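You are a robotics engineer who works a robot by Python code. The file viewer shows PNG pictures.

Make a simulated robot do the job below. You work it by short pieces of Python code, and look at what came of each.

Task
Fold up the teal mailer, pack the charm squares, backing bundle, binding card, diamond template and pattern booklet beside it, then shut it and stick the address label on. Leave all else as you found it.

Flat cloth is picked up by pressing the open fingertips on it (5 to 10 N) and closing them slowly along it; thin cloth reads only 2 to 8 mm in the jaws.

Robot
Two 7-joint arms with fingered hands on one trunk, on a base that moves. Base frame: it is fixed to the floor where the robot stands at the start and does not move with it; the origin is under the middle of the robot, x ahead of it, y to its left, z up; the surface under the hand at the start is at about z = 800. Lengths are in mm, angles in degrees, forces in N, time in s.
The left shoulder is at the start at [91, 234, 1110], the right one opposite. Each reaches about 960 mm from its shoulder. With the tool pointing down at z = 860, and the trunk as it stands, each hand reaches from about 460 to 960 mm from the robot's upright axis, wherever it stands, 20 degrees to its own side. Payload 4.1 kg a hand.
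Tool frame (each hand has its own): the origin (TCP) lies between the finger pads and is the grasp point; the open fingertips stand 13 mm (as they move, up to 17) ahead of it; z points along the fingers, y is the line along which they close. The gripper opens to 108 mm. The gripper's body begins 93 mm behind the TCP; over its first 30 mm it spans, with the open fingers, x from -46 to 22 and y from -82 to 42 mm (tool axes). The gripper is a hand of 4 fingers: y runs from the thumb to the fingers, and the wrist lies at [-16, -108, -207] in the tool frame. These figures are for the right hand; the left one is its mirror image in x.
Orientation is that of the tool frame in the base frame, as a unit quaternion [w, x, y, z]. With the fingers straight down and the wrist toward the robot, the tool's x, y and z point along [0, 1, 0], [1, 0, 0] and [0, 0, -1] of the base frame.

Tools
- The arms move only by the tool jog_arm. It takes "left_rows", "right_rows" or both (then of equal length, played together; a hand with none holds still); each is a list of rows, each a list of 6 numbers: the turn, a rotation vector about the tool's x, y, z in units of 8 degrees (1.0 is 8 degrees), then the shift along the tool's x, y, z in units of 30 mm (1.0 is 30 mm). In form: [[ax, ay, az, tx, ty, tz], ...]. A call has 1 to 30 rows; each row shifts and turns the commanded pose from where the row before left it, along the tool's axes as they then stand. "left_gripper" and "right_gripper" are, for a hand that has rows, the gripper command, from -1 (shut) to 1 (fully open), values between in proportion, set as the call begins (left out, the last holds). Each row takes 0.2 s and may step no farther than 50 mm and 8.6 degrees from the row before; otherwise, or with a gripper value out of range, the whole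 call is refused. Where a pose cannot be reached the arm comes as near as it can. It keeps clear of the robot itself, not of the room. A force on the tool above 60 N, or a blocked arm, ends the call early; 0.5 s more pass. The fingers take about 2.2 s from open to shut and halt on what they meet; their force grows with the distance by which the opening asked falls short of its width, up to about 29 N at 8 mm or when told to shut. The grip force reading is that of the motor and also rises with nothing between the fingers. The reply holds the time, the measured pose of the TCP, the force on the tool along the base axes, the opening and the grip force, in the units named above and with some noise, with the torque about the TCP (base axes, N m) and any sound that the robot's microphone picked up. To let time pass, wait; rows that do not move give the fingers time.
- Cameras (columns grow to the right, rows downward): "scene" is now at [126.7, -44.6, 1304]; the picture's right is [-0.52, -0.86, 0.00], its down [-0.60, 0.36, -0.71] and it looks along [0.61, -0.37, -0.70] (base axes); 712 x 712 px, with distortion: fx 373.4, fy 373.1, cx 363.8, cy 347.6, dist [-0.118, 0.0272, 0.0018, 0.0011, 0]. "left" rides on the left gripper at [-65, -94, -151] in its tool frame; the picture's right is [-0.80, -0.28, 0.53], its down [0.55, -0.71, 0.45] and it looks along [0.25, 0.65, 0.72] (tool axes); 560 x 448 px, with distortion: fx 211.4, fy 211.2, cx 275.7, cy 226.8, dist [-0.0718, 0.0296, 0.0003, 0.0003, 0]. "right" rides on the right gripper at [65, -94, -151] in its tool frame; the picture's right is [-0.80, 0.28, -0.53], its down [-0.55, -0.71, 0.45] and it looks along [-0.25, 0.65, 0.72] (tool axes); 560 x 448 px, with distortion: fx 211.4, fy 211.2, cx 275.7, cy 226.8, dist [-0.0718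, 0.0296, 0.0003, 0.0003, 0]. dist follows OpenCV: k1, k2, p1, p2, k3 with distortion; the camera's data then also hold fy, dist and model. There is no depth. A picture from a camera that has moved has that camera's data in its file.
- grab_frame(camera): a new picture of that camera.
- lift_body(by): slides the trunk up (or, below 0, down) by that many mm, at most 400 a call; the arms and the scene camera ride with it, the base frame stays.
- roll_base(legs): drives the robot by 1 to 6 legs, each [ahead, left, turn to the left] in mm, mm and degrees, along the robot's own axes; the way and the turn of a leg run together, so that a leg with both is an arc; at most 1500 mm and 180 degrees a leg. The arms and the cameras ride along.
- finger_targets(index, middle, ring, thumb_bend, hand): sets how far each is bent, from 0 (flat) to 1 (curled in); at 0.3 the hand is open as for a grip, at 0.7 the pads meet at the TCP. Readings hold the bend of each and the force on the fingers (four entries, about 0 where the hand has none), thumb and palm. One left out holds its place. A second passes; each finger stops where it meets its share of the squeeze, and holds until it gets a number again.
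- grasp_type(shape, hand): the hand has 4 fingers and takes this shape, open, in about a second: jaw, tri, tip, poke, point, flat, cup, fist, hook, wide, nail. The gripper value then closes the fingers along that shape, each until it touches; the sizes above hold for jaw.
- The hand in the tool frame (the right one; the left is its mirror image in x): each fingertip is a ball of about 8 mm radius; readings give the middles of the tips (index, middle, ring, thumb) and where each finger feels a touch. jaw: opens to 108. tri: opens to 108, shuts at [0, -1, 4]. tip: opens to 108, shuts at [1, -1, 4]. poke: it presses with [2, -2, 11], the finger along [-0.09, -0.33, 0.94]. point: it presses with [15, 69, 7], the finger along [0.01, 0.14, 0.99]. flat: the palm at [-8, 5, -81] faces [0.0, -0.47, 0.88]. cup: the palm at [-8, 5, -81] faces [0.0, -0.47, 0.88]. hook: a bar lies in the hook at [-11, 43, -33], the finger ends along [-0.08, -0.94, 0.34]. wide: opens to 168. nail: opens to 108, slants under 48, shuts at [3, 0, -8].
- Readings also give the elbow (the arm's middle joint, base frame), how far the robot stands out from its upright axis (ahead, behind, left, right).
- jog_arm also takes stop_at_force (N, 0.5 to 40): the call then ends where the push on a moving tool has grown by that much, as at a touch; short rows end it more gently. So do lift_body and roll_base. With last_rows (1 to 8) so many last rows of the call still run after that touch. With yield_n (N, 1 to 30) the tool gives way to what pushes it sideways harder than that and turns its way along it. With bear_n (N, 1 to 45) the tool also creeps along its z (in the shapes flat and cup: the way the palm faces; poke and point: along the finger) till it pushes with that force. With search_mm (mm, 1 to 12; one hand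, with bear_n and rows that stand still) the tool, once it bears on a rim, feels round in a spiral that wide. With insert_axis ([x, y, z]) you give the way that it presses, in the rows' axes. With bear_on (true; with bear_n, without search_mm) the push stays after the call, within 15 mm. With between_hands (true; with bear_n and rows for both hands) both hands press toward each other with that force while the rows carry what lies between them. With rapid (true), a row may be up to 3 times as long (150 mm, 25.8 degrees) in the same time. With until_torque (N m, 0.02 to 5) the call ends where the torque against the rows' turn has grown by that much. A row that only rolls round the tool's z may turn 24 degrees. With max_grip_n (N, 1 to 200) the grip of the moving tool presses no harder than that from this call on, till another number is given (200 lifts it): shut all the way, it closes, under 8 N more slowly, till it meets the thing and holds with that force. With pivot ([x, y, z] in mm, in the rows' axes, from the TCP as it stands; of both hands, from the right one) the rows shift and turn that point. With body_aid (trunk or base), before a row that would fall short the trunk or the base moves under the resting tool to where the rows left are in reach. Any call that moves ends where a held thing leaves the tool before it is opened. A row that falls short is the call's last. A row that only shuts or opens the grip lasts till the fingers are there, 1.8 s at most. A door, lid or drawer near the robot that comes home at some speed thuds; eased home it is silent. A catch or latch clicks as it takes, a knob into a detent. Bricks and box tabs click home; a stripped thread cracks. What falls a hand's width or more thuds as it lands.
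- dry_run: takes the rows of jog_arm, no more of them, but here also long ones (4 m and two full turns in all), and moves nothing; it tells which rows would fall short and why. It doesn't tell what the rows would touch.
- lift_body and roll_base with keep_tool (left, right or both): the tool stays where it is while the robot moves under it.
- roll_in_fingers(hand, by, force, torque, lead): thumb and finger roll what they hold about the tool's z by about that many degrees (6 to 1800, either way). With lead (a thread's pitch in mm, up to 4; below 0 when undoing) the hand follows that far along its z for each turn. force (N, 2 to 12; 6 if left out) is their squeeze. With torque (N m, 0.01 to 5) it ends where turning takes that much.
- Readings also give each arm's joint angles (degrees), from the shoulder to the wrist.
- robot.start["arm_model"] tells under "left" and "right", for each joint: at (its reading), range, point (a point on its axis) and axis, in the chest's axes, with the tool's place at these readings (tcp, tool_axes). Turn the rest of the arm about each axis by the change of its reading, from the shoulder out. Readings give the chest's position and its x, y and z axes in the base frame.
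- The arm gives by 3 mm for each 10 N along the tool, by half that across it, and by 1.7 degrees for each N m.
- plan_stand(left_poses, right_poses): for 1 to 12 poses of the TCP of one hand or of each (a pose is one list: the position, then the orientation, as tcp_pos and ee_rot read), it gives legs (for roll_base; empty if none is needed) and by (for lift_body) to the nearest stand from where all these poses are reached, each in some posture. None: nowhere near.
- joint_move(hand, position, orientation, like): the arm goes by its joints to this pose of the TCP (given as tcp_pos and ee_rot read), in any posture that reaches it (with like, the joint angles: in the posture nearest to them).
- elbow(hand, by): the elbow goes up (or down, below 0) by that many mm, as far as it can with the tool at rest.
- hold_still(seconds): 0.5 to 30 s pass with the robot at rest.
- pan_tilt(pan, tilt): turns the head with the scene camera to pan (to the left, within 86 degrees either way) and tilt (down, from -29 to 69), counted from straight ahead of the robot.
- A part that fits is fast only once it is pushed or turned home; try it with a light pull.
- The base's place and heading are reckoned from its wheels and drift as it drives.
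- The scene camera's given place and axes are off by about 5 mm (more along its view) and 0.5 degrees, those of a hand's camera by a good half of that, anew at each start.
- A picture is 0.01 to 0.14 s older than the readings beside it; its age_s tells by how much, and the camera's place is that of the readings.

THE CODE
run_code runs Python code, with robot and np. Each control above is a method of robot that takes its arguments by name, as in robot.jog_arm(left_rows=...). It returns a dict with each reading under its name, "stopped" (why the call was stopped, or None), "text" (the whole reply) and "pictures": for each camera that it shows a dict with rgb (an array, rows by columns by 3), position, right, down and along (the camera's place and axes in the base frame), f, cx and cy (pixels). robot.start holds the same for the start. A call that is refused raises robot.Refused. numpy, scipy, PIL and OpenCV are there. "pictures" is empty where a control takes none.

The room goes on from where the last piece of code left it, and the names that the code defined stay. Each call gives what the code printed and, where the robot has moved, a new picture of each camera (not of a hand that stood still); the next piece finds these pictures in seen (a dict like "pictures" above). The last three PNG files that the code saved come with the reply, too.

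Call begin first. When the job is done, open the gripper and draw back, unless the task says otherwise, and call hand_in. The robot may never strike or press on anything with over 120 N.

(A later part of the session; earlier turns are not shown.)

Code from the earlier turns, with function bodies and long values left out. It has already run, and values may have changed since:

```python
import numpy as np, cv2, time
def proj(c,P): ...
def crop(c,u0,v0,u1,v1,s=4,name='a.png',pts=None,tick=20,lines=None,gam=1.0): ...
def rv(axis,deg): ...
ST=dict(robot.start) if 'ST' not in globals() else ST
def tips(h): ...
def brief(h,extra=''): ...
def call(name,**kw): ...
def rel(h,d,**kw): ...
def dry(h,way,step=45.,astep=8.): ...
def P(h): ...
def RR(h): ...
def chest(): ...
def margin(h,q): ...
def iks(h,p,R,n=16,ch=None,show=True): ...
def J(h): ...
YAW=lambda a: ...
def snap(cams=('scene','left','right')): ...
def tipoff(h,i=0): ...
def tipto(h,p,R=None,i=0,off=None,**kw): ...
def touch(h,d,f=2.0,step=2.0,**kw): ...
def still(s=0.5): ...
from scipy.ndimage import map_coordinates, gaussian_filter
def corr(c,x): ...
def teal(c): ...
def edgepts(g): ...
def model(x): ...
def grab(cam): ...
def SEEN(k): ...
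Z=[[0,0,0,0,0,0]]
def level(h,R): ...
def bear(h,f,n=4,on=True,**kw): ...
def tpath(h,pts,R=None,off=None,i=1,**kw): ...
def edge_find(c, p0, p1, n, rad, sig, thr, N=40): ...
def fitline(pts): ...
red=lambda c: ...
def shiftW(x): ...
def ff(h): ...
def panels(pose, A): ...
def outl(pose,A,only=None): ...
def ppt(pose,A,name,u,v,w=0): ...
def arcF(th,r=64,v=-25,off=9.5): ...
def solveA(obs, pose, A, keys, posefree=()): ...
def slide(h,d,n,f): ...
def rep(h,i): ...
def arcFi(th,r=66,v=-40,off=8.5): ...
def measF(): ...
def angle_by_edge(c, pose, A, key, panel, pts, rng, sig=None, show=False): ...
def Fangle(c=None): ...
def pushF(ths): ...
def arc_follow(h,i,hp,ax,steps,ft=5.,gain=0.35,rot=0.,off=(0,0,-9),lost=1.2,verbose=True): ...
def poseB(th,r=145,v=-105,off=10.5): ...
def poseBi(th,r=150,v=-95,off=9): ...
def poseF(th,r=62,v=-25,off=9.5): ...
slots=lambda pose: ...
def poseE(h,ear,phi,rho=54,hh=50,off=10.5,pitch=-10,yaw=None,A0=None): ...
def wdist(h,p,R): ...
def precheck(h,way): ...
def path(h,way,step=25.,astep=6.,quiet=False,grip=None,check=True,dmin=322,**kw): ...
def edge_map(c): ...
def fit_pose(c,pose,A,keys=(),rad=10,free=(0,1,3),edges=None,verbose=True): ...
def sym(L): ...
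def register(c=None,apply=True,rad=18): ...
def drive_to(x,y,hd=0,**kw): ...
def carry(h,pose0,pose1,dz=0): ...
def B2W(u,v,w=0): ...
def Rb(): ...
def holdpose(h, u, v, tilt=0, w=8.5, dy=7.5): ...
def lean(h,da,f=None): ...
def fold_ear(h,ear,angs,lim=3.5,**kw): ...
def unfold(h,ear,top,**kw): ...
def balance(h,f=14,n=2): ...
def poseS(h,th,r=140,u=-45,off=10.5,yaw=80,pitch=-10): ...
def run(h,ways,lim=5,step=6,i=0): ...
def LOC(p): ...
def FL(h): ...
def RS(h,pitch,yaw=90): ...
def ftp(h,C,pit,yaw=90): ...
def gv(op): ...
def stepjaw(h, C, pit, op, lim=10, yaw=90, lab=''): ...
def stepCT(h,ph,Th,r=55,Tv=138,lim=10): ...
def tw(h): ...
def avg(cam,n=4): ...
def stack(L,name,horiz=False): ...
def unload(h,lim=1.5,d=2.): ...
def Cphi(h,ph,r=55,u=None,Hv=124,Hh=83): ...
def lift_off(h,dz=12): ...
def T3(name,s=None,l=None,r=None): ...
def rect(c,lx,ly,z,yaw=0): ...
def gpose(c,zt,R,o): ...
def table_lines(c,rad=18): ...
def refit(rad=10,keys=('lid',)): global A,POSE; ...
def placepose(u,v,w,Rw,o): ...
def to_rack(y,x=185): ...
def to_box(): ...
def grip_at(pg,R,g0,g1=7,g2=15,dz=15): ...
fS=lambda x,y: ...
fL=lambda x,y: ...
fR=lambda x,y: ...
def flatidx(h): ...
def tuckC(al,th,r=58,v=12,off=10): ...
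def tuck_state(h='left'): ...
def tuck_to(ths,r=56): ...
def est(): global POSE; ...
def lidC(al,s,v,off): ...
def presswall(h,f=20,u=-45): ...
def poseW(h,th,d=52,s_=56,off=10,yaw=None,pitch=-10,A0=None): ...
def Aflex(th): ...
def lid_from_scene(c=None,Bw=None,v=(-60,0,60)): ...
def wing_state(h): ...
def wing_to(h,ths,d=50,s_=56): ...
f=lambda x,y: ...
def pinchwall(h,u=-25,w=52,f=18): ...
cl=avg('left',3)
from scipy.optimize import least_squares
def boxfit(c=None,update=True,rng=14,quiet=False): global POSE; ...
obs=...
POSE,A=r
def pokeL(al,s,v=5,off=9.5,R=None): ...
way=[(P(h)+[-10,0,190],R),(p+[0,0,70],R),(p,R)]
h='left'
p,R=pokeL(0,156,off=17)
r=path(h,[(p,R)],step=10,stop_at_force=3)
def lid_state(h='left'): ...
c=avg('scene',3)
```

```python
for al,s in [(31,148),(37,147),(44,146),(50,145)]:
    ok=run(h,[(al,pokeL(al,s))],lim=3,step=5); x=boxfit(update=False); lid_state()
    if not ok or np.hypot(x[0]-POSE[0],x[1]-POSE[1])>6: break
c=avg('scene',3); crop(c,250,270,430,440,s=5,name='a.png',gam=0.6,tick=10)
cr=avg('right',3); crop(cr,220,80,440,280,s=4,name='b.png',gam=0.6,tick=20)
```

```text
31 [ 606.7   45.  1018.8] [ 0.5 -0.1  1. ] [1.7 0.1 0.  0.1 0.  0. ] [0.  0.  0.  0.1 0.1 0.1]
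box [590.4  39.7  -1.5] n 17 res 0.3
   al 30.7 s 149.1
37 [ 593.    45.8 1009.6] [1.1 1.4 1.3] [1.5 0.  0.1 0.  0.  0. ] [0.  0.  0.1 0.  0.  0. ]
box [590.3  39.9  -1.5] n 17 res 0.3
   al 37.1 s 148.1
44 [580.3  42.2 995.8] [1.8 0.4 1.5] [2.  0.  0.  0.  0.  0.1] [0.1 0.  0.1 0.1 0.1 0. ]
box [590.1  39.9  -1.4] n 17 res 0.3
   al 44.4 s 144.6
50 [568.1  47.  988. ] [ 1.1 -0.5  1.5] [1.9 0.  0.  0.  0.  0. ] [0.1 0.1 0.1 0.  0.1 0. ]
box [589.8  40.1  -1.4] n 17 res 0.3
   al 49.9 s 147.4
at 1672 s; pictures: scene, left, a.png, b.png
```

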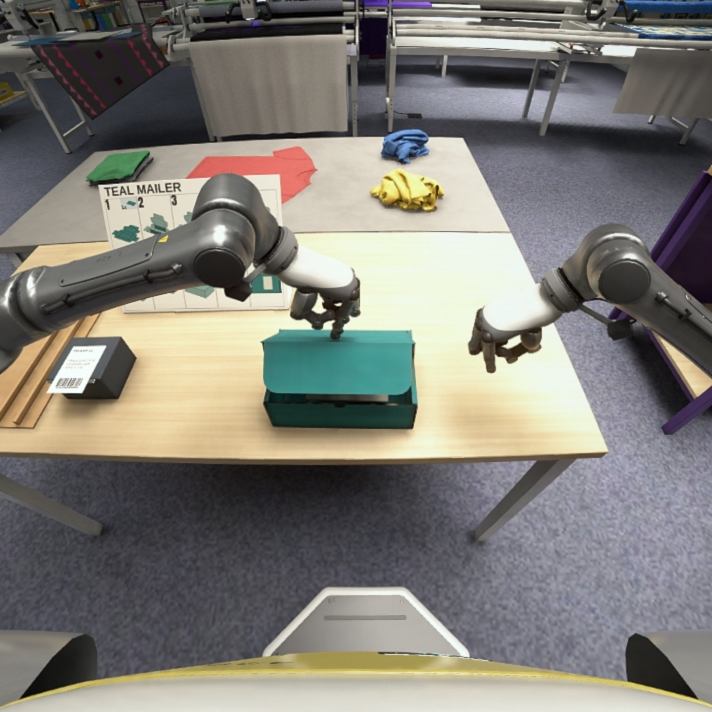

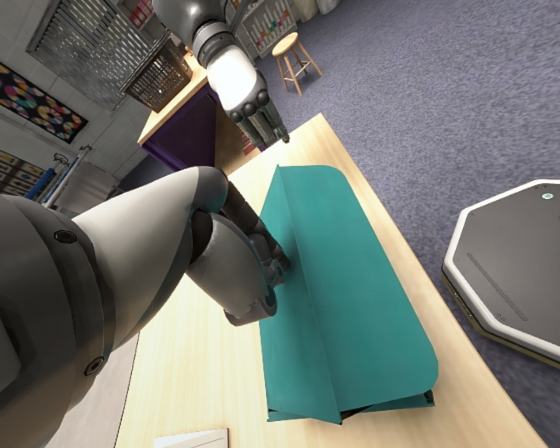

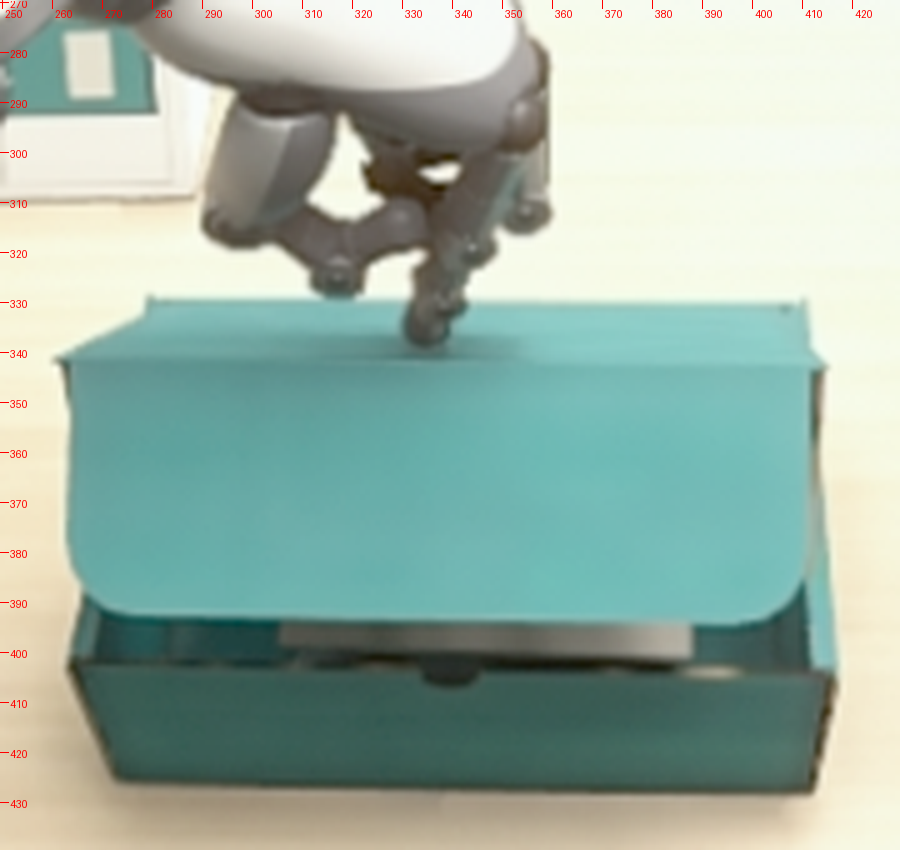

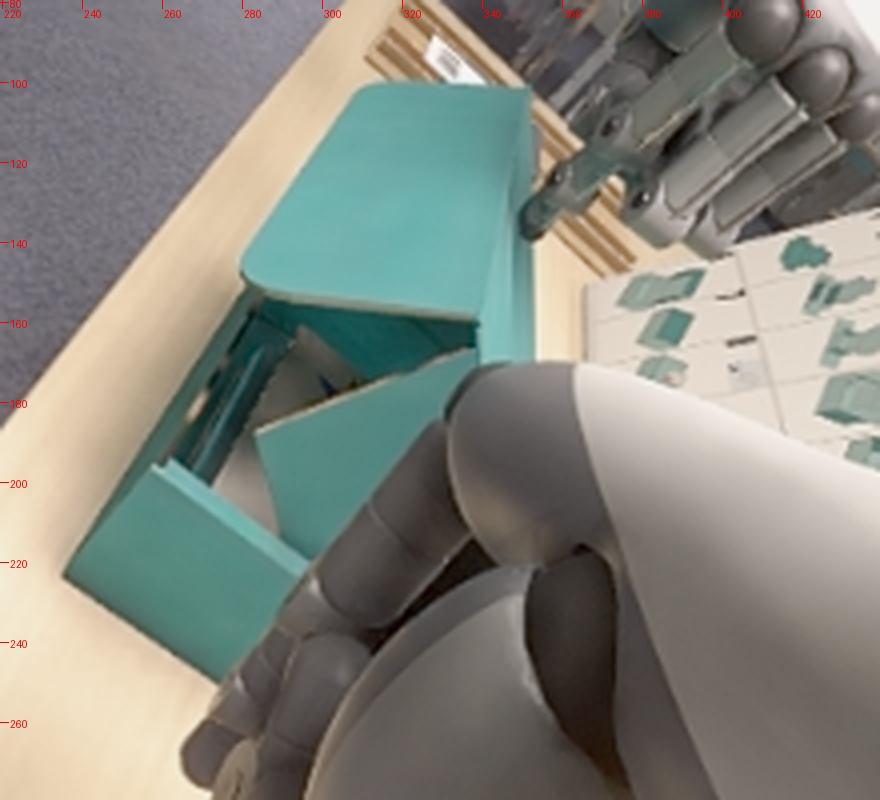

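```python
for al,s in [(57,145),(64,145),(71,145),(78,145)]:
    ok=run(h,[(al,pokeL(al,s))],lim=3,step=5); lid_state()
    if not ok: break
c1=avg('scene',2); crop(c1,250,270,430,440,s=4,name='a.png',gam=0.6,tick=10)
still(1.0)
for al in [70,62,56,50,44,38]:
    ok=run(h,[(al,pokeL(al,145))],lim=3,step=5); lid_state()
boxfit()
c=avg('scene',3); crop(c,250,270,430,440,s=5,name='b.png',gam=0.6,tick=10)
cr=avg('right',3); crop(cr,220,80,440,280,s=4,name='c.png',gam=0.6,tick=20)
```

```text
57 [559.3  43.2 970.1] [ 0.3 -0.1  1.2] [1.8 0.  0.  0.1 0.  0. ] [0.  0.1 0.  0.  0.  0. ]
   al 57.7 s 142.6
64 [547.2  47.4 960. ] [0.1 0.8 1.7] [1.5 0.1 0.  0.  0.  0.1] [0.  0.  0.  0.  0.  0.1]
   al 63.5 s 147.3
71 [540.2  44.8 940.3] [0.2 0.9 1.4] [1.7 0.  0.  0.1 0.  0. ] [0.1 0.1 0.  0.1 0.  0. ]
   al 71.7 s 144.9
78 [537.2  47.6 926. ] [ 1.5 -0.3  1.3] [1.1 0.  0.  0.  0.1 0. ] [0.1 0.  0.  0.  0.  0. ]
   al 77.6 s 143.1
70 [540.7  44.5 944.4] [ 0.5 -0.6 -0.1] [0.6 0.  0.1 0.  0.1 0. ] [0.1 0.  0.  0.  0.  0.1]
   al 70.1 s 145.9
62 [552.8  46.6 962.1] [0.1 0.  0.5] [0.4 0.  0.  0.  0.1 0. ] [0.1 0.  0.1 0.  0.  0.1]
   al 61.8 s 143.6
56 [559.6  45.7 977.2] [-0.1  0.1  0.6] [0.1 0.  0.  0.1 0.  0. ] [0.  0.1 0.  0.  0.1 0. ]
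   al 55.3 s 146.7
50 [569.6  46.4 986.8] [-0.6  0.3 -0.8] [0.  0.  0.  0.  0.1 0. ] [0.1 0.1 0.  0.  0.1 0. ]
   al 49.9 s 145.5
44 [580.1  43.1 996.2] [ 0.7  0.3 -0.3] [0.  0.  0.  0.1 0.  0.1] [0.  0.1 0.  0.  0.  0. ]
   al 44.3 s 145.1
38 [ 591.7   45.  1006.4] [ 0.8 -0.3 -0.4] [0.  0.  0.1 0.  0.1 0. ] [0. 0. 0. 0. 0. 0.]
   al 38.3 s 146.2
box [589.7  40.1  -1.3] n 17 res 0.3
at 1685 s; pictures: scene, left, a.png, b.png, c.png
```

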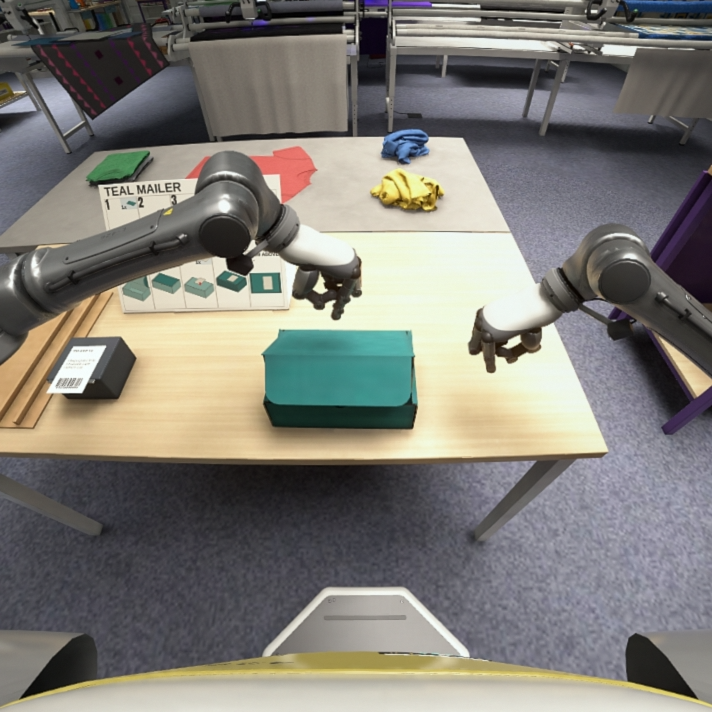

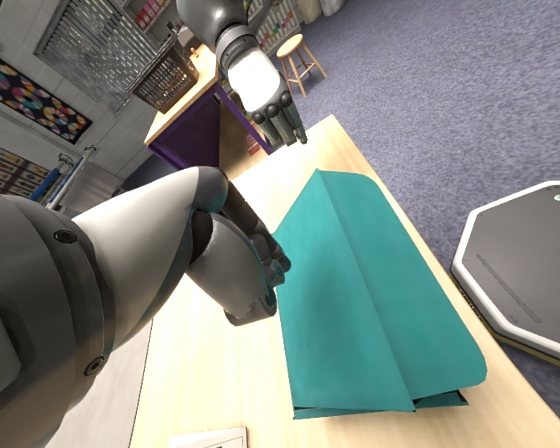

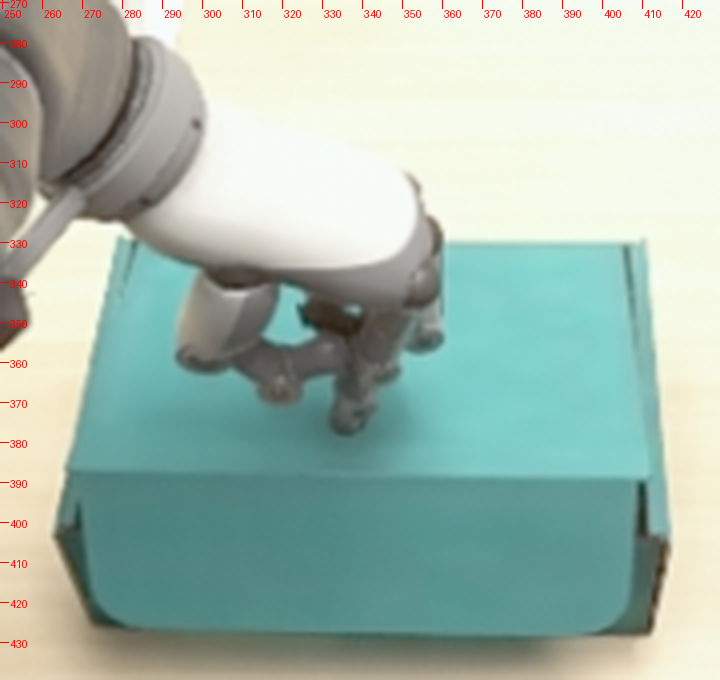

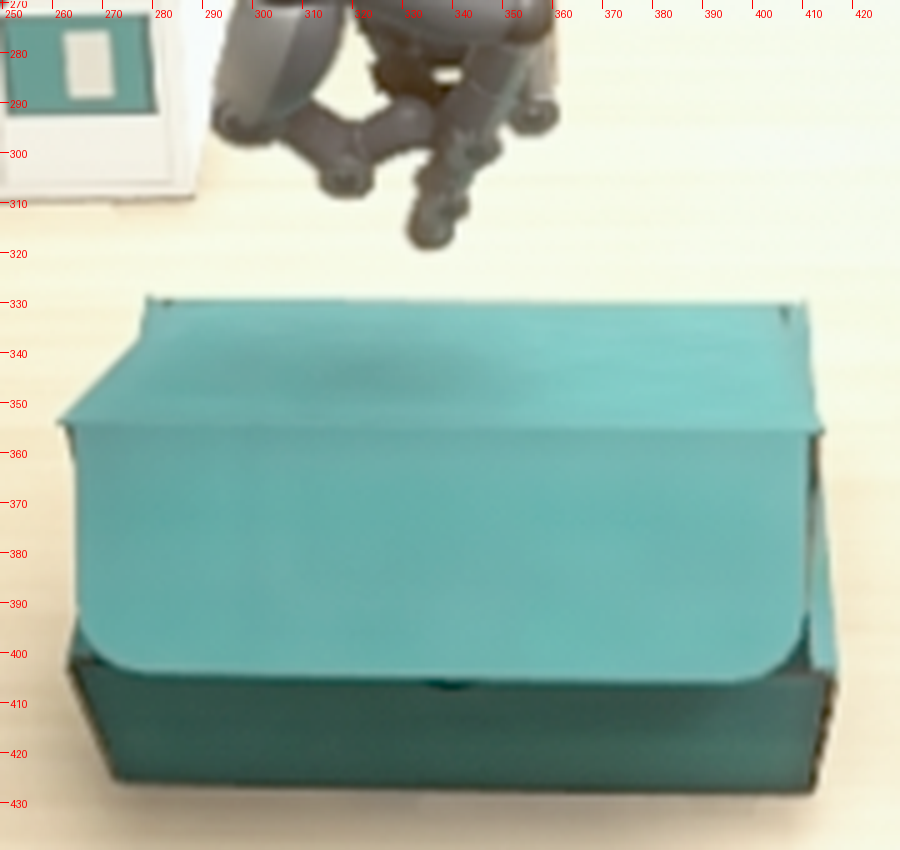

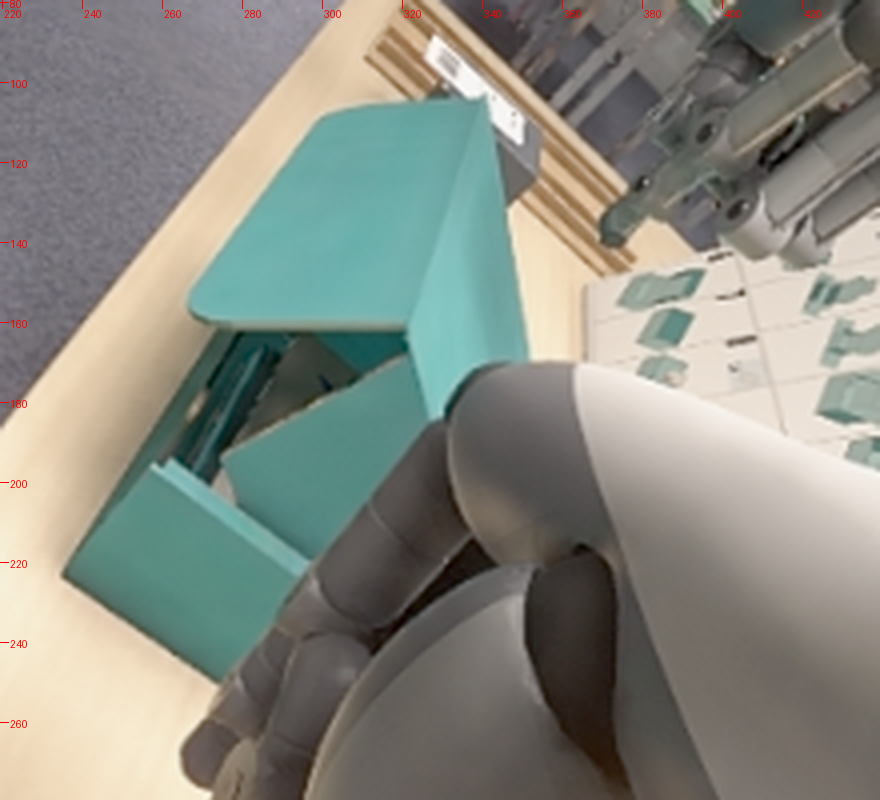

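```python
rel('left',[0,40,50],step=15,stop_at_force=4)
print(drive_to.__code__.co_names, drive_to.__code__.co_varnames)
drive_to(-40,6)
c=avg('scene',3); boxfit(c)
A['lid']=57.5
crop(c,260,240,440,400,s=5,name='a.png',gam=0.6,tick=10,lines=outl(POSE,A,['F','lid','tuck']))
crop(c,260,240,440,400,s=5,name='b.png',gam=0.6,tick=10)
print(P('left'),P('right'))
```

```text
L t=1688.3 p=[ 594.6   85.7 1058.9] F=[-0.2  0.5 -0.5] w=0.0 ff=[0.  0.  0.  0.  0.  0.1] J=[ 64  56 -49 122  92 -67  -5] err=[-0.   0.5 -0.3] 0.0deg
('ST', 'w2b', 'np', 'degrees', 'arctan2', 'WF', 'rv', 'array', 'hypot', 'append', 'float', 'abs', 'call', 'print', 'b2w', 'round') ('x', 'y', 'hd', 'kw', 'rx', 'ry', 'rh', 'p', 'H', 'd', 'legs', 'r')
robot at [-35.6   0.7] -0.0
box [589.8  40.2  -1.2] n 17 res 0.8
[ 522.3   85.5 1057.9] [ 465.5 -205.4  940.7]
at 1690 s; pictures: scene, right, left, a.png, b.png
```

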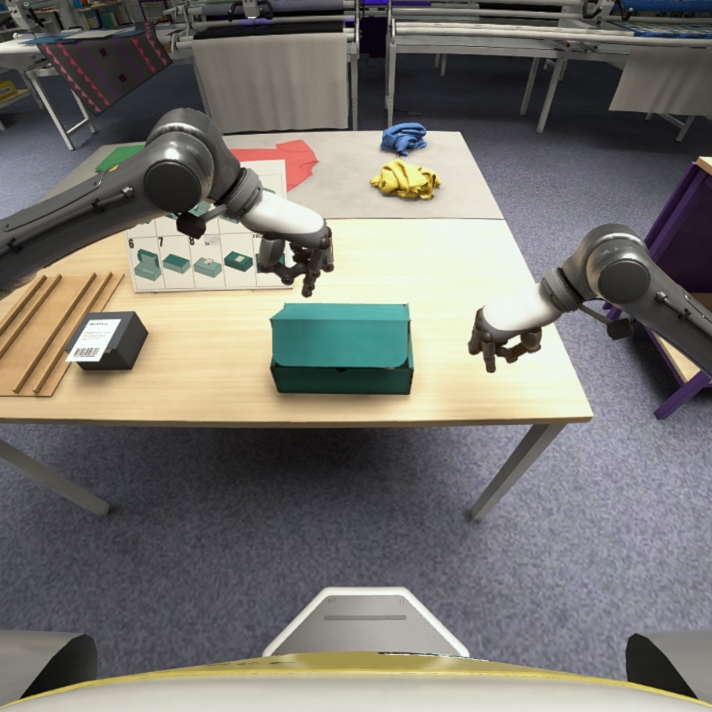

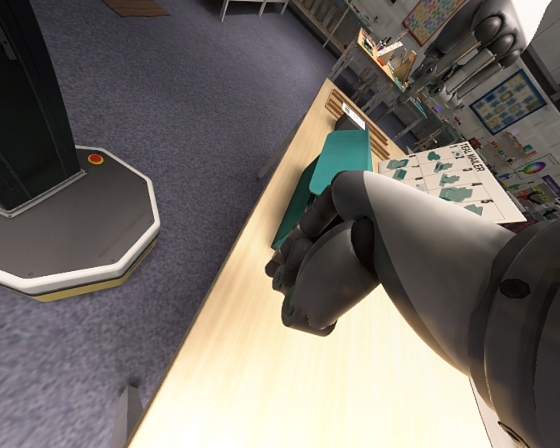

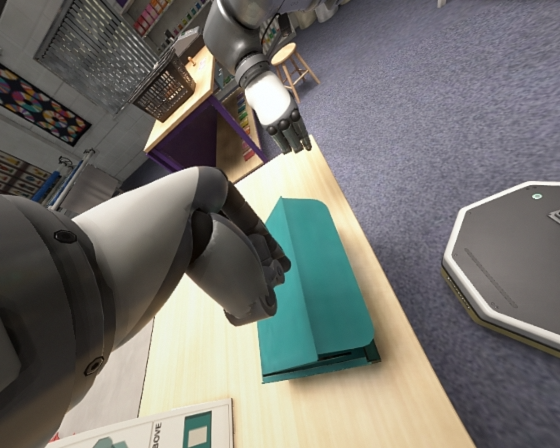

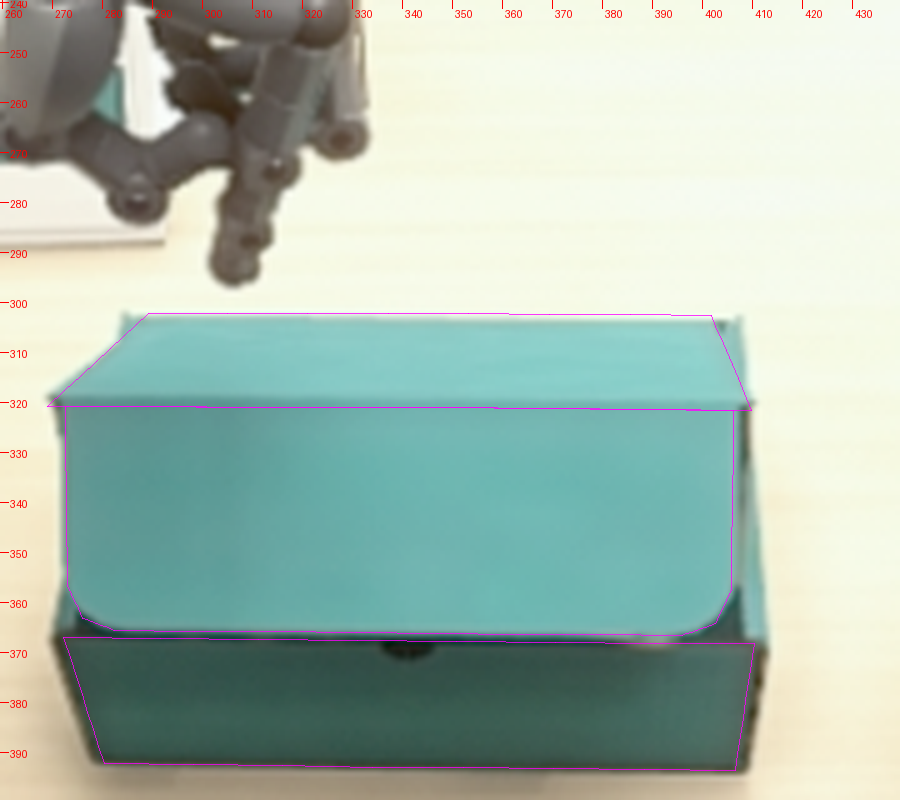

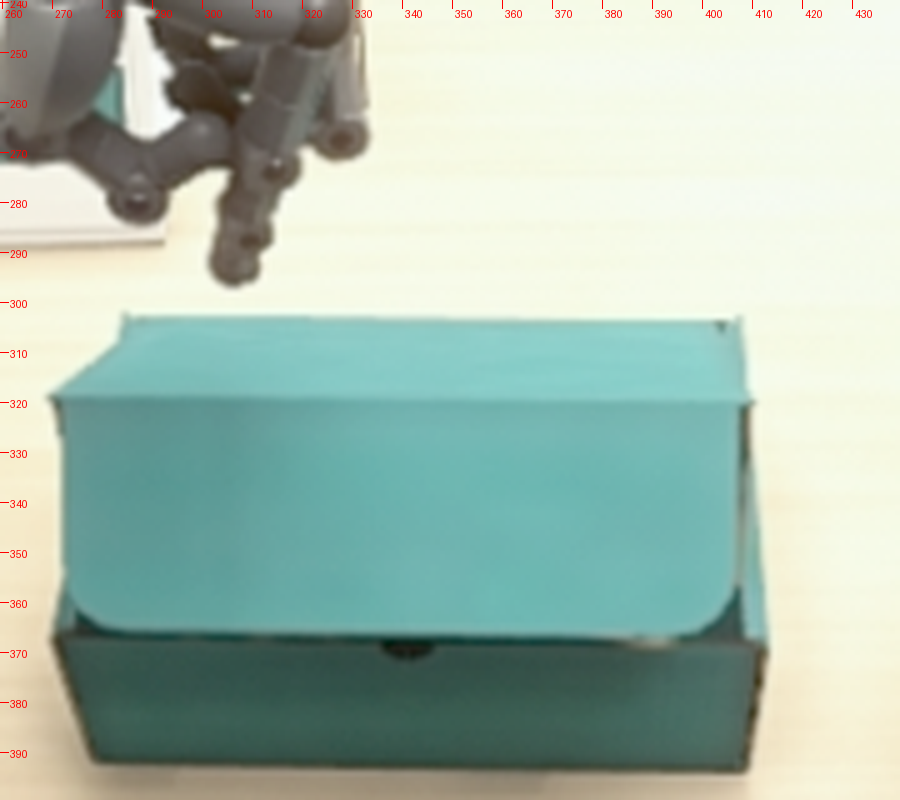

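```python
A['lid']=56.6; A['tuck']=78
RLt=Rb()@rv([0,1,0],-35)@Rb().T@RS('left',0,90)
print(RLt.round(2))
def pokeT(al,th,r=45,v=0,off=9.5): return tuckC(al,th,r,v,off)-RLt@tipoff('left',0),RLt
for a in [(56.6,78,45,0,25),(59,106),(69,106)]:
    p,R=pokeT(*a); print(p.round(),round(wdist('left',p,R)))
p,R=pokeT(56.6,78,45,0,25)
way=[(p+[0,20,75],R),(p,R)]
print(dry('left',way+[pokeT(59,106),pokeT(69,106)])['text'][:200])
RRb=Rb()@rv([0,1,0],5)@Rb().T@RS('right',0,85)
pb=B2W(101,0,68)-RRb@tipoff('right',0)
wayR=[(pb+[0,-230,70],RRb),(pb+[3,0,70],RRb),(pb,RRb)]
print(pb,wdist('right',pb,RRb),dry('right',wayR)['text'][:200])
```

```text
[[ 0.8 -0.   0.6]
 [-0.  -1.  -0. ]
 [ 0.6  0.  -0.8]]
[488.  42. 966.] 353
[513.  42. 933.] 386
[508.  42. 905.] 392
every row is in reach
left fingertips at the last pose, as now bent (base frame): [[267.0, -496.0, 901.0], [249.0, -486.0, 952.0], [258.0, -486.0, 969.0], [240.0, -483.0, 937.0]]
every row is in reach
left fingertips at the last pose, as now bent (base frame): [[267.0, -496.0, 901.0], [249.0, -486.0, 952.0], [258.0, -486.0, 969.0], [240.0, -483.0, 937.0]]
every row is in reach
right fingertips at the last pose, as now bent (base frame): [[444.0, -546.0, 871.0], [459.0, -556.0, 923.0], [475.0, -565.0, 931.0], [444.0, -549.0, 918.0]]
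[694.2  37.7 872. ] 699.5675345496164 every row is in reach
right fingertips at the last pose, as now bent (base frame): [[444.0, -546.0, 871.0], [459.0, -556.0, 923.0], [475.0, -565.0, 931.0], [444.0, -549.0, 918.0]]
at 1690 s; pictures: scene
```

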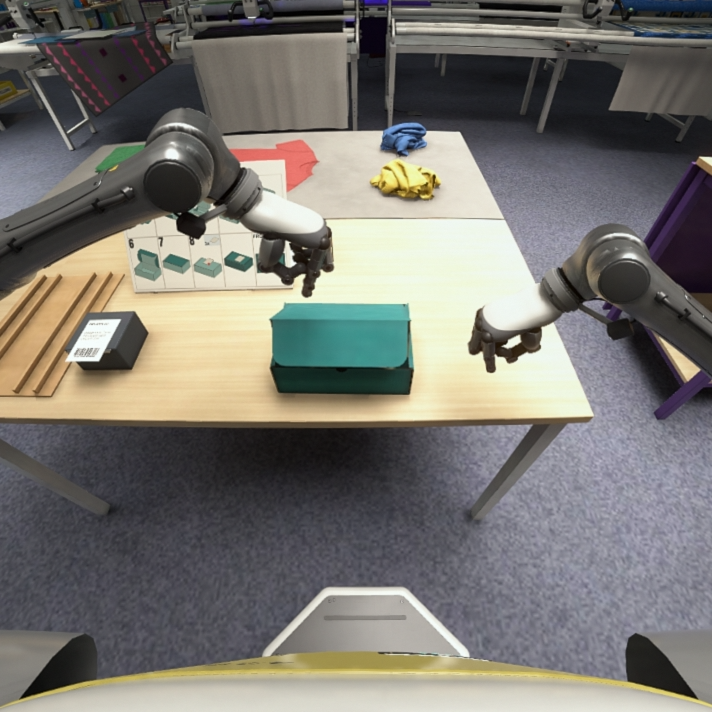

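```python
r1=path('left',way,step=15,stop_at_force=3); print(LOC(tips('left')[0]))
r2=path('right',wayR[:2],step=25,stop_at_force=3)
r2=path('right',wayR[2:],step=10,stop_at_force=3); print(LOC(tips('right')[0]))
for k in range(8):
    if ff('right')[0]>0.35 or LOC(tips('right')[0])[0]<94.3: break
    call('jog_arm',right_rows=[[0,0,0]+list(RR('right').T@[-1.5,0,0]/30)]+Z*2); print(LOC(tips('right')[0]),ff('right'))
c=avg('scene',3); crop(c,260,240,440,400,s=5,name='a.png',gam=0.6,tick=10)
```

```text
L t=1695.2 p=[487.5  41.  967.6] F=[ 0.5  0.7 -0.2] w=0.0 ff=[0.1 0.  0.  0.  0.  0. ] J=[ 46  49 -62 139  33 -61  -6] err=[-0.6 -1.2  1.1] 0.4deg
[-103.1   -1.2  161.6]
R t=1714.7 p=[698.6  38.5 942.9] F=[-0.4 -0.4  1.1] w=0.0 ff=[0.  0.  0.  0.  0.  0.1] J=[ 68  17 -42  60  83 -77 -38] err=[1.4 0.7 0.9] 0.2deg
R t=1718.0 p=[692.8  38.6 869.3] F=[-0.5  0.2 -0.4] w=0.0 ff=[0.  0.1 0.  0.  0.  0.1] J=[ 64  14 -43  55  81 -72 -44] err=[-1.4  0.9 -2.7] 0.1deg
[99.6  0.8 65.3]
[97.9 -0.1 68.1] [0.  0.  0.  0.1 0.  0.1]
[96.5  0.2 67.7] [0. 0. 0. 0. 0. 0.]
[94.2 -0.4 66.7] [0.1 0.  0.1 0.  0.1 0. ]
at 1720 s; pictures: scene, right, left, a.png
```

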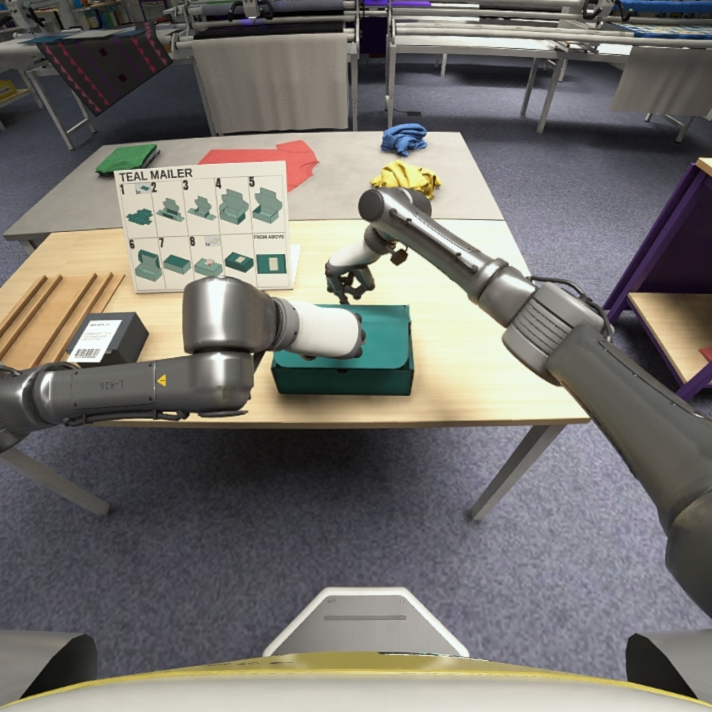

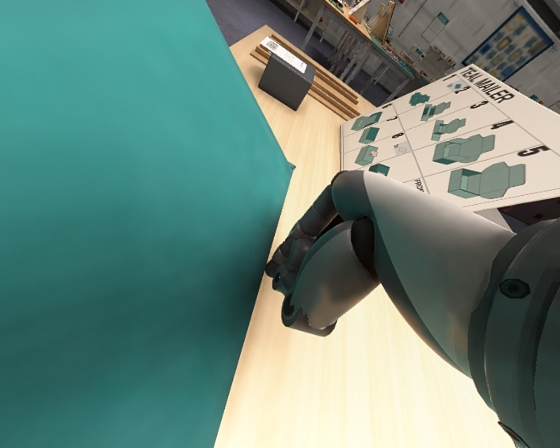

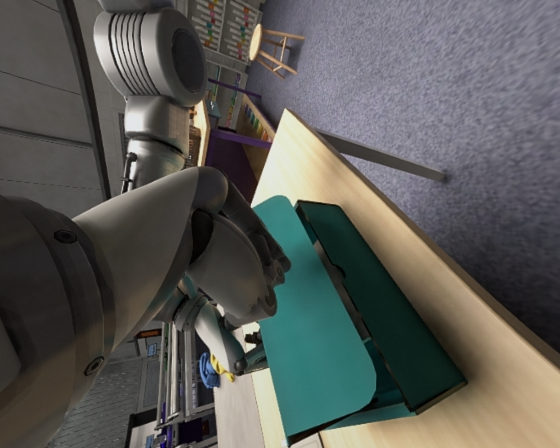

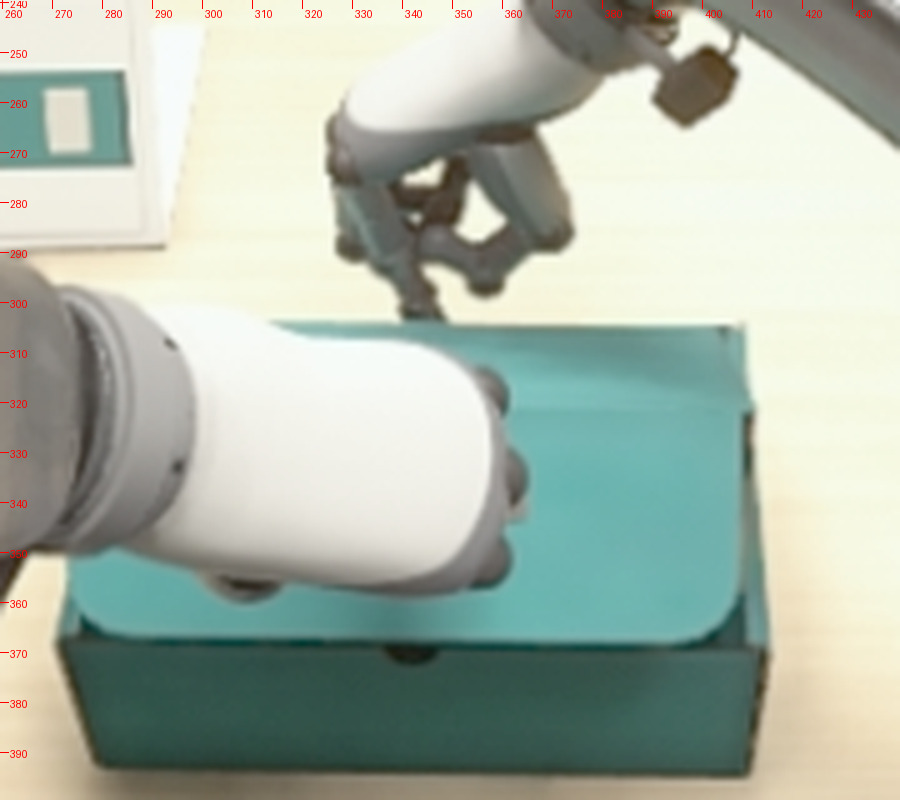

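```python
h='left'
for al,th in [(56.6,78),(57,85),(57.5,92),(58,99)]:
    ok=run(h,[((al,th),pokeT(al,th,r=46))],lim=6,step=4)
    if not ok: break
def look(al,th):
    B=dict(A,lid=al,tuck=th)
    global c,cl
    c=avg('scene',2); cl=avg('left',2); boxfit(c,update=False)
    crop(c,260,290,430,400,s=5,name='a.png',gam=0.6,tick=10,lines=outl(POSE,B,['F','lid','tuck']))
    crop(cl,230,160,500,448,s=3,name='b.png',gam=0.6,tick=20,lines=outl(POSE,B,['F','tuck']))
look(al,th)
```

```text
(56.6, 78) [497.7  40.5 949.7] [-1.1  1.8  1.6] [1.4 0.1 0.  0.  0.  0. ] [0. 0. 0. 0. 0. 0.]
(57, 85) [500.9  39.2 947. ] [-1.  -1.4  0.4] [1.1 0.  0.  0.1 0.  0. ] [0.  0.1 0.  0.2 0.  0.1]
(57.5, 92) [503.   47.  936.5] [-0.7 -0.9  1. ] [1.5 0.  0.  0.  0.  0.1] [0.  0.1 0.1 0.  0.1 0.1]
(58, 99) [507.8  41.6 935.1] [-1.6 -0.   0.1] [1.7 0.1 0.  0.  0.1 0. ] [1.2 0.1 0.  0.  0.1 0. ]
box [591.6  42.6   0.4] n 15 res 1.5
at 1725 s; pictures: scene, left, a.png, b.png
```

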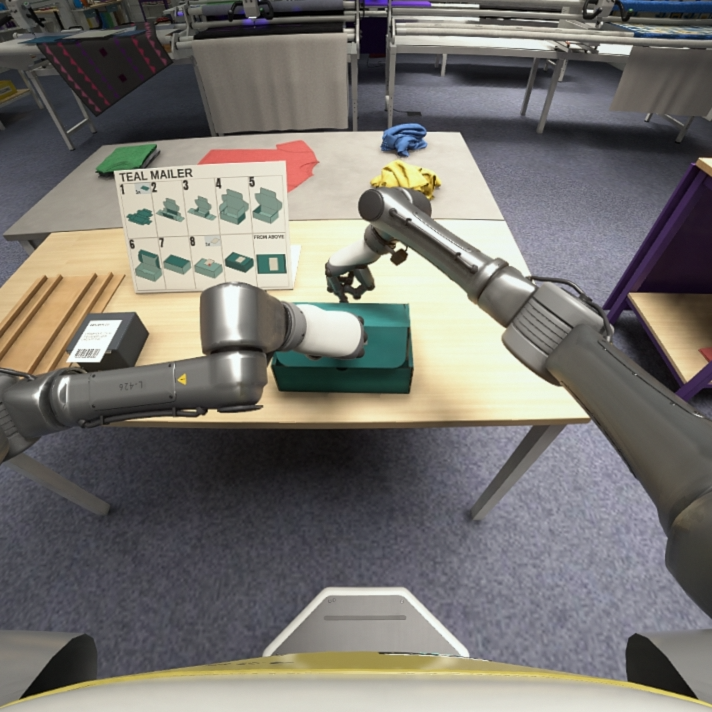

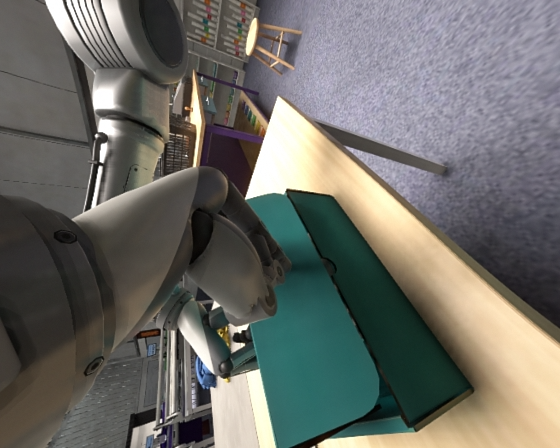

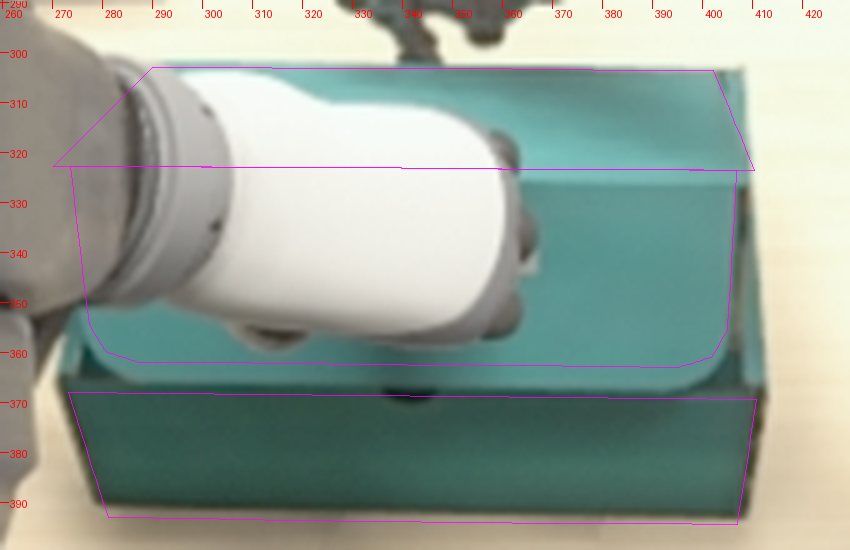

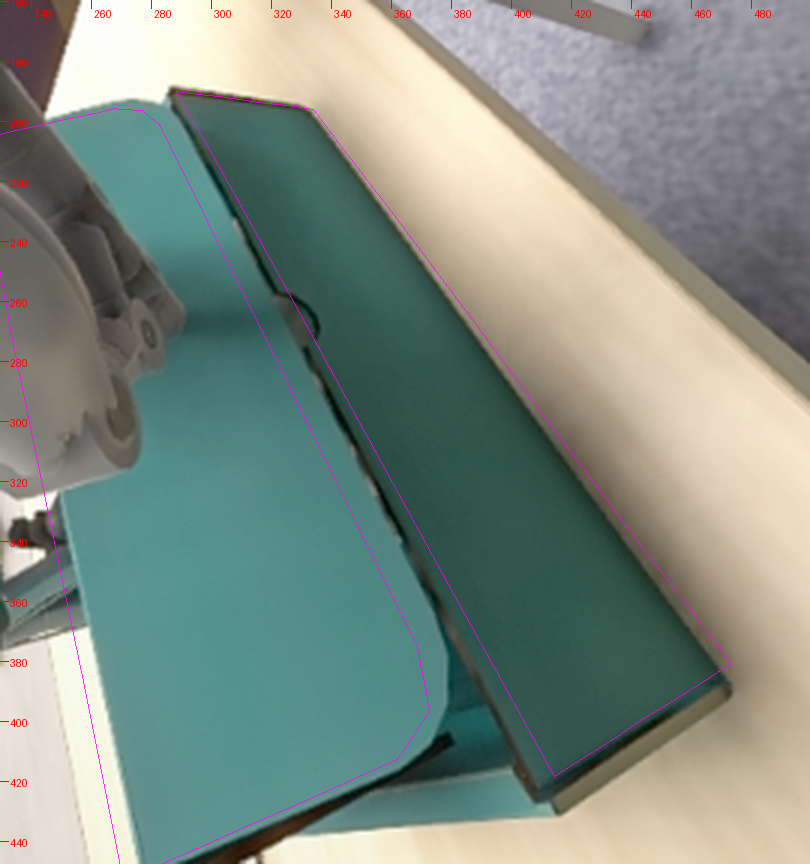

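```python
def linefit(obs,keys,B0,posefree=(0,1,3)):
    def unpack(x):
        B=dict(B0); po=list(POSE)
        for i,k in enumerate(keys): B[k]=x[i]
        for j,k in enumerate(posefree): po[k]=x[len(keys)+j]
        return po,B
    def f(x):
        po,B=unpack(x); out=[]
        for cam,pan,a,b,px in obs:
            ts=np.linspace(0,1,25); uv=proj(cam,np.array([ppt(po,B,pan,*(np.array(a)+t*(np.array(b)-np.array(a)))) for t in ts]))
            k=min(np.argmin(np.linalg.norm(uv-px,axis=1)),23); d=uv[k+1]-uv[k]; d/=np.linalg.norm(d); e=np.array(px)-uv[k]
            out.append(d[0]*e[1]-d[1]*e[0])
        return np.array(out)
    r=least_squares(f,[B0[k] for k in keys]+[POSE[k] for k in posefree]); po,B=unpack(r.x)
    print(dict(zip(keys,r.x.round(1))),np.round(po,1),r.fun.round(1)); return po,B
TE=('tuck',(407,-111,-1),(407,111,-1)); LE=('lid',(333,-117,-1),(333,117,-1)); FB=('F',(-83,-124,-1.5),(-83,124,-1.5)); FT=('F',(-166,-124,-1.5),(-166,124,-1.5)); TL=('tuck',(335,111,-1),(392,111,-1)); TR=('tuck',(335,-111,-1),(392,-111,-1))
obs=[(cl,*TE,(306,233)),(cl,*TE,(362,338)),(c,*TE,(310,366)),(c,*TE,(385,367.5)),(c,*LE,(370,325.7)),(c,*LE,(405,326.3)),(cl,*LE,(250,325)),(cl,*LE,(275,440)),
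 (c,*FB,(290,390.5)),(c,*FB,(400,393)),(cl,*FB,(345,210)),(cl,*FB,(460,374)),(cl,*FT,(295,212)),(cl,*FT,(395,397)),(cl,*TL,(320,432)),(c,*TR,(406.2,340))]
po,B=linefit(obs,['lid','tuck'],dict(A,lid=60,tuck=97))
POSE=po; print(LOC(ppt(po,B,'tuck',407,0,-1.5)),LOC(tips('left')[0]),LOC(tips('right')[0]))
```

```text
{'lid': np.float64(60.9), 'tuck': np.float64(85.7)} [596.3  39.5 802.   -1.9] [ 0.5 -1.4  0.7  0.6 -0.6 -0.6  0.4  0.5  0.2  0.  -2.2  0.4  2.7 -0.2  0.1 -0.3]
[-101.8    0.   102. ] [-88.5  -0.7 133.1] [89.   3.2 66.5]
at 1725 s; pictures: none, as the robot has not moved
```

```python
POSE[0]=595.5
def lid_edge(c,v=(-70,-85,-100)):
    G=c['rgb'][...,1].astype(float); al=np.arange(45,96,0.2); out=[]
    for vv in v:
        uv=proj(c,np.array([ppt(POSE,dict(A,lid=a),'lid',333,vv,-1) for a in al])); pr=map_coordinates(G,[uv[:,1],uv[:,0]],order=1)
        g=pr[:-8]-pr[8:]; g[np.abs(al[4:-4]-A['lid'])>8]=-99; out.append(al[4+np.argmax(g)])
    return float(np.median(out))
A['lid']=61
for al,th,r_ in [(60.3,96,40.5),(60,102,39.5),(60,107,39)]:
    ok=run(h,[((al,th),pokeT(al,th,r=r_))],lim=6,step=3)
    c=avg('scene',2); A['lid']=lid_edge(c); print('lid',A['lid']); tuck_state('left')
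    if not ok or A['lid']>63: break
look(A['lid'],tuck_state('left'))
```

```text
(60.3, 96) [512.8  39.4 932.3] [-3.1  0.7  1.7] [3.4 0.1 0.  0.1 0.  0. ] [1.9 0.1 0.  0.  0.  0. ]
lid 61.00000000000023
r 39.5 beta 157.9 theta 96.9
(60, 102) [516.3  39.9 935.2] [-3.  -1.5  1. ] [3.1 0.  0.  0.  0.  0.1] [2.2 0.  0.  0.1 0.1 0. ]
lid 60.200000000000216
r 37.4 beta 160.7 theta 100.5
(60, 107) [517.1  47.  933.7] [-3.  -0.4  1. ] [3.2 0.1 0.1 0.  0.  0.1] [3.1 0.1 0.1 0.1 0.  0. ]
lid 59.80000000000021
r 39.6 beta 161.9 theta 102.1
r 39.6 beta 161.9 theta 102.1
box [595.4  40.   -1.7] n 15 res 0.3
at 1728 s; pictures: scene, left, a.png, b.png
```

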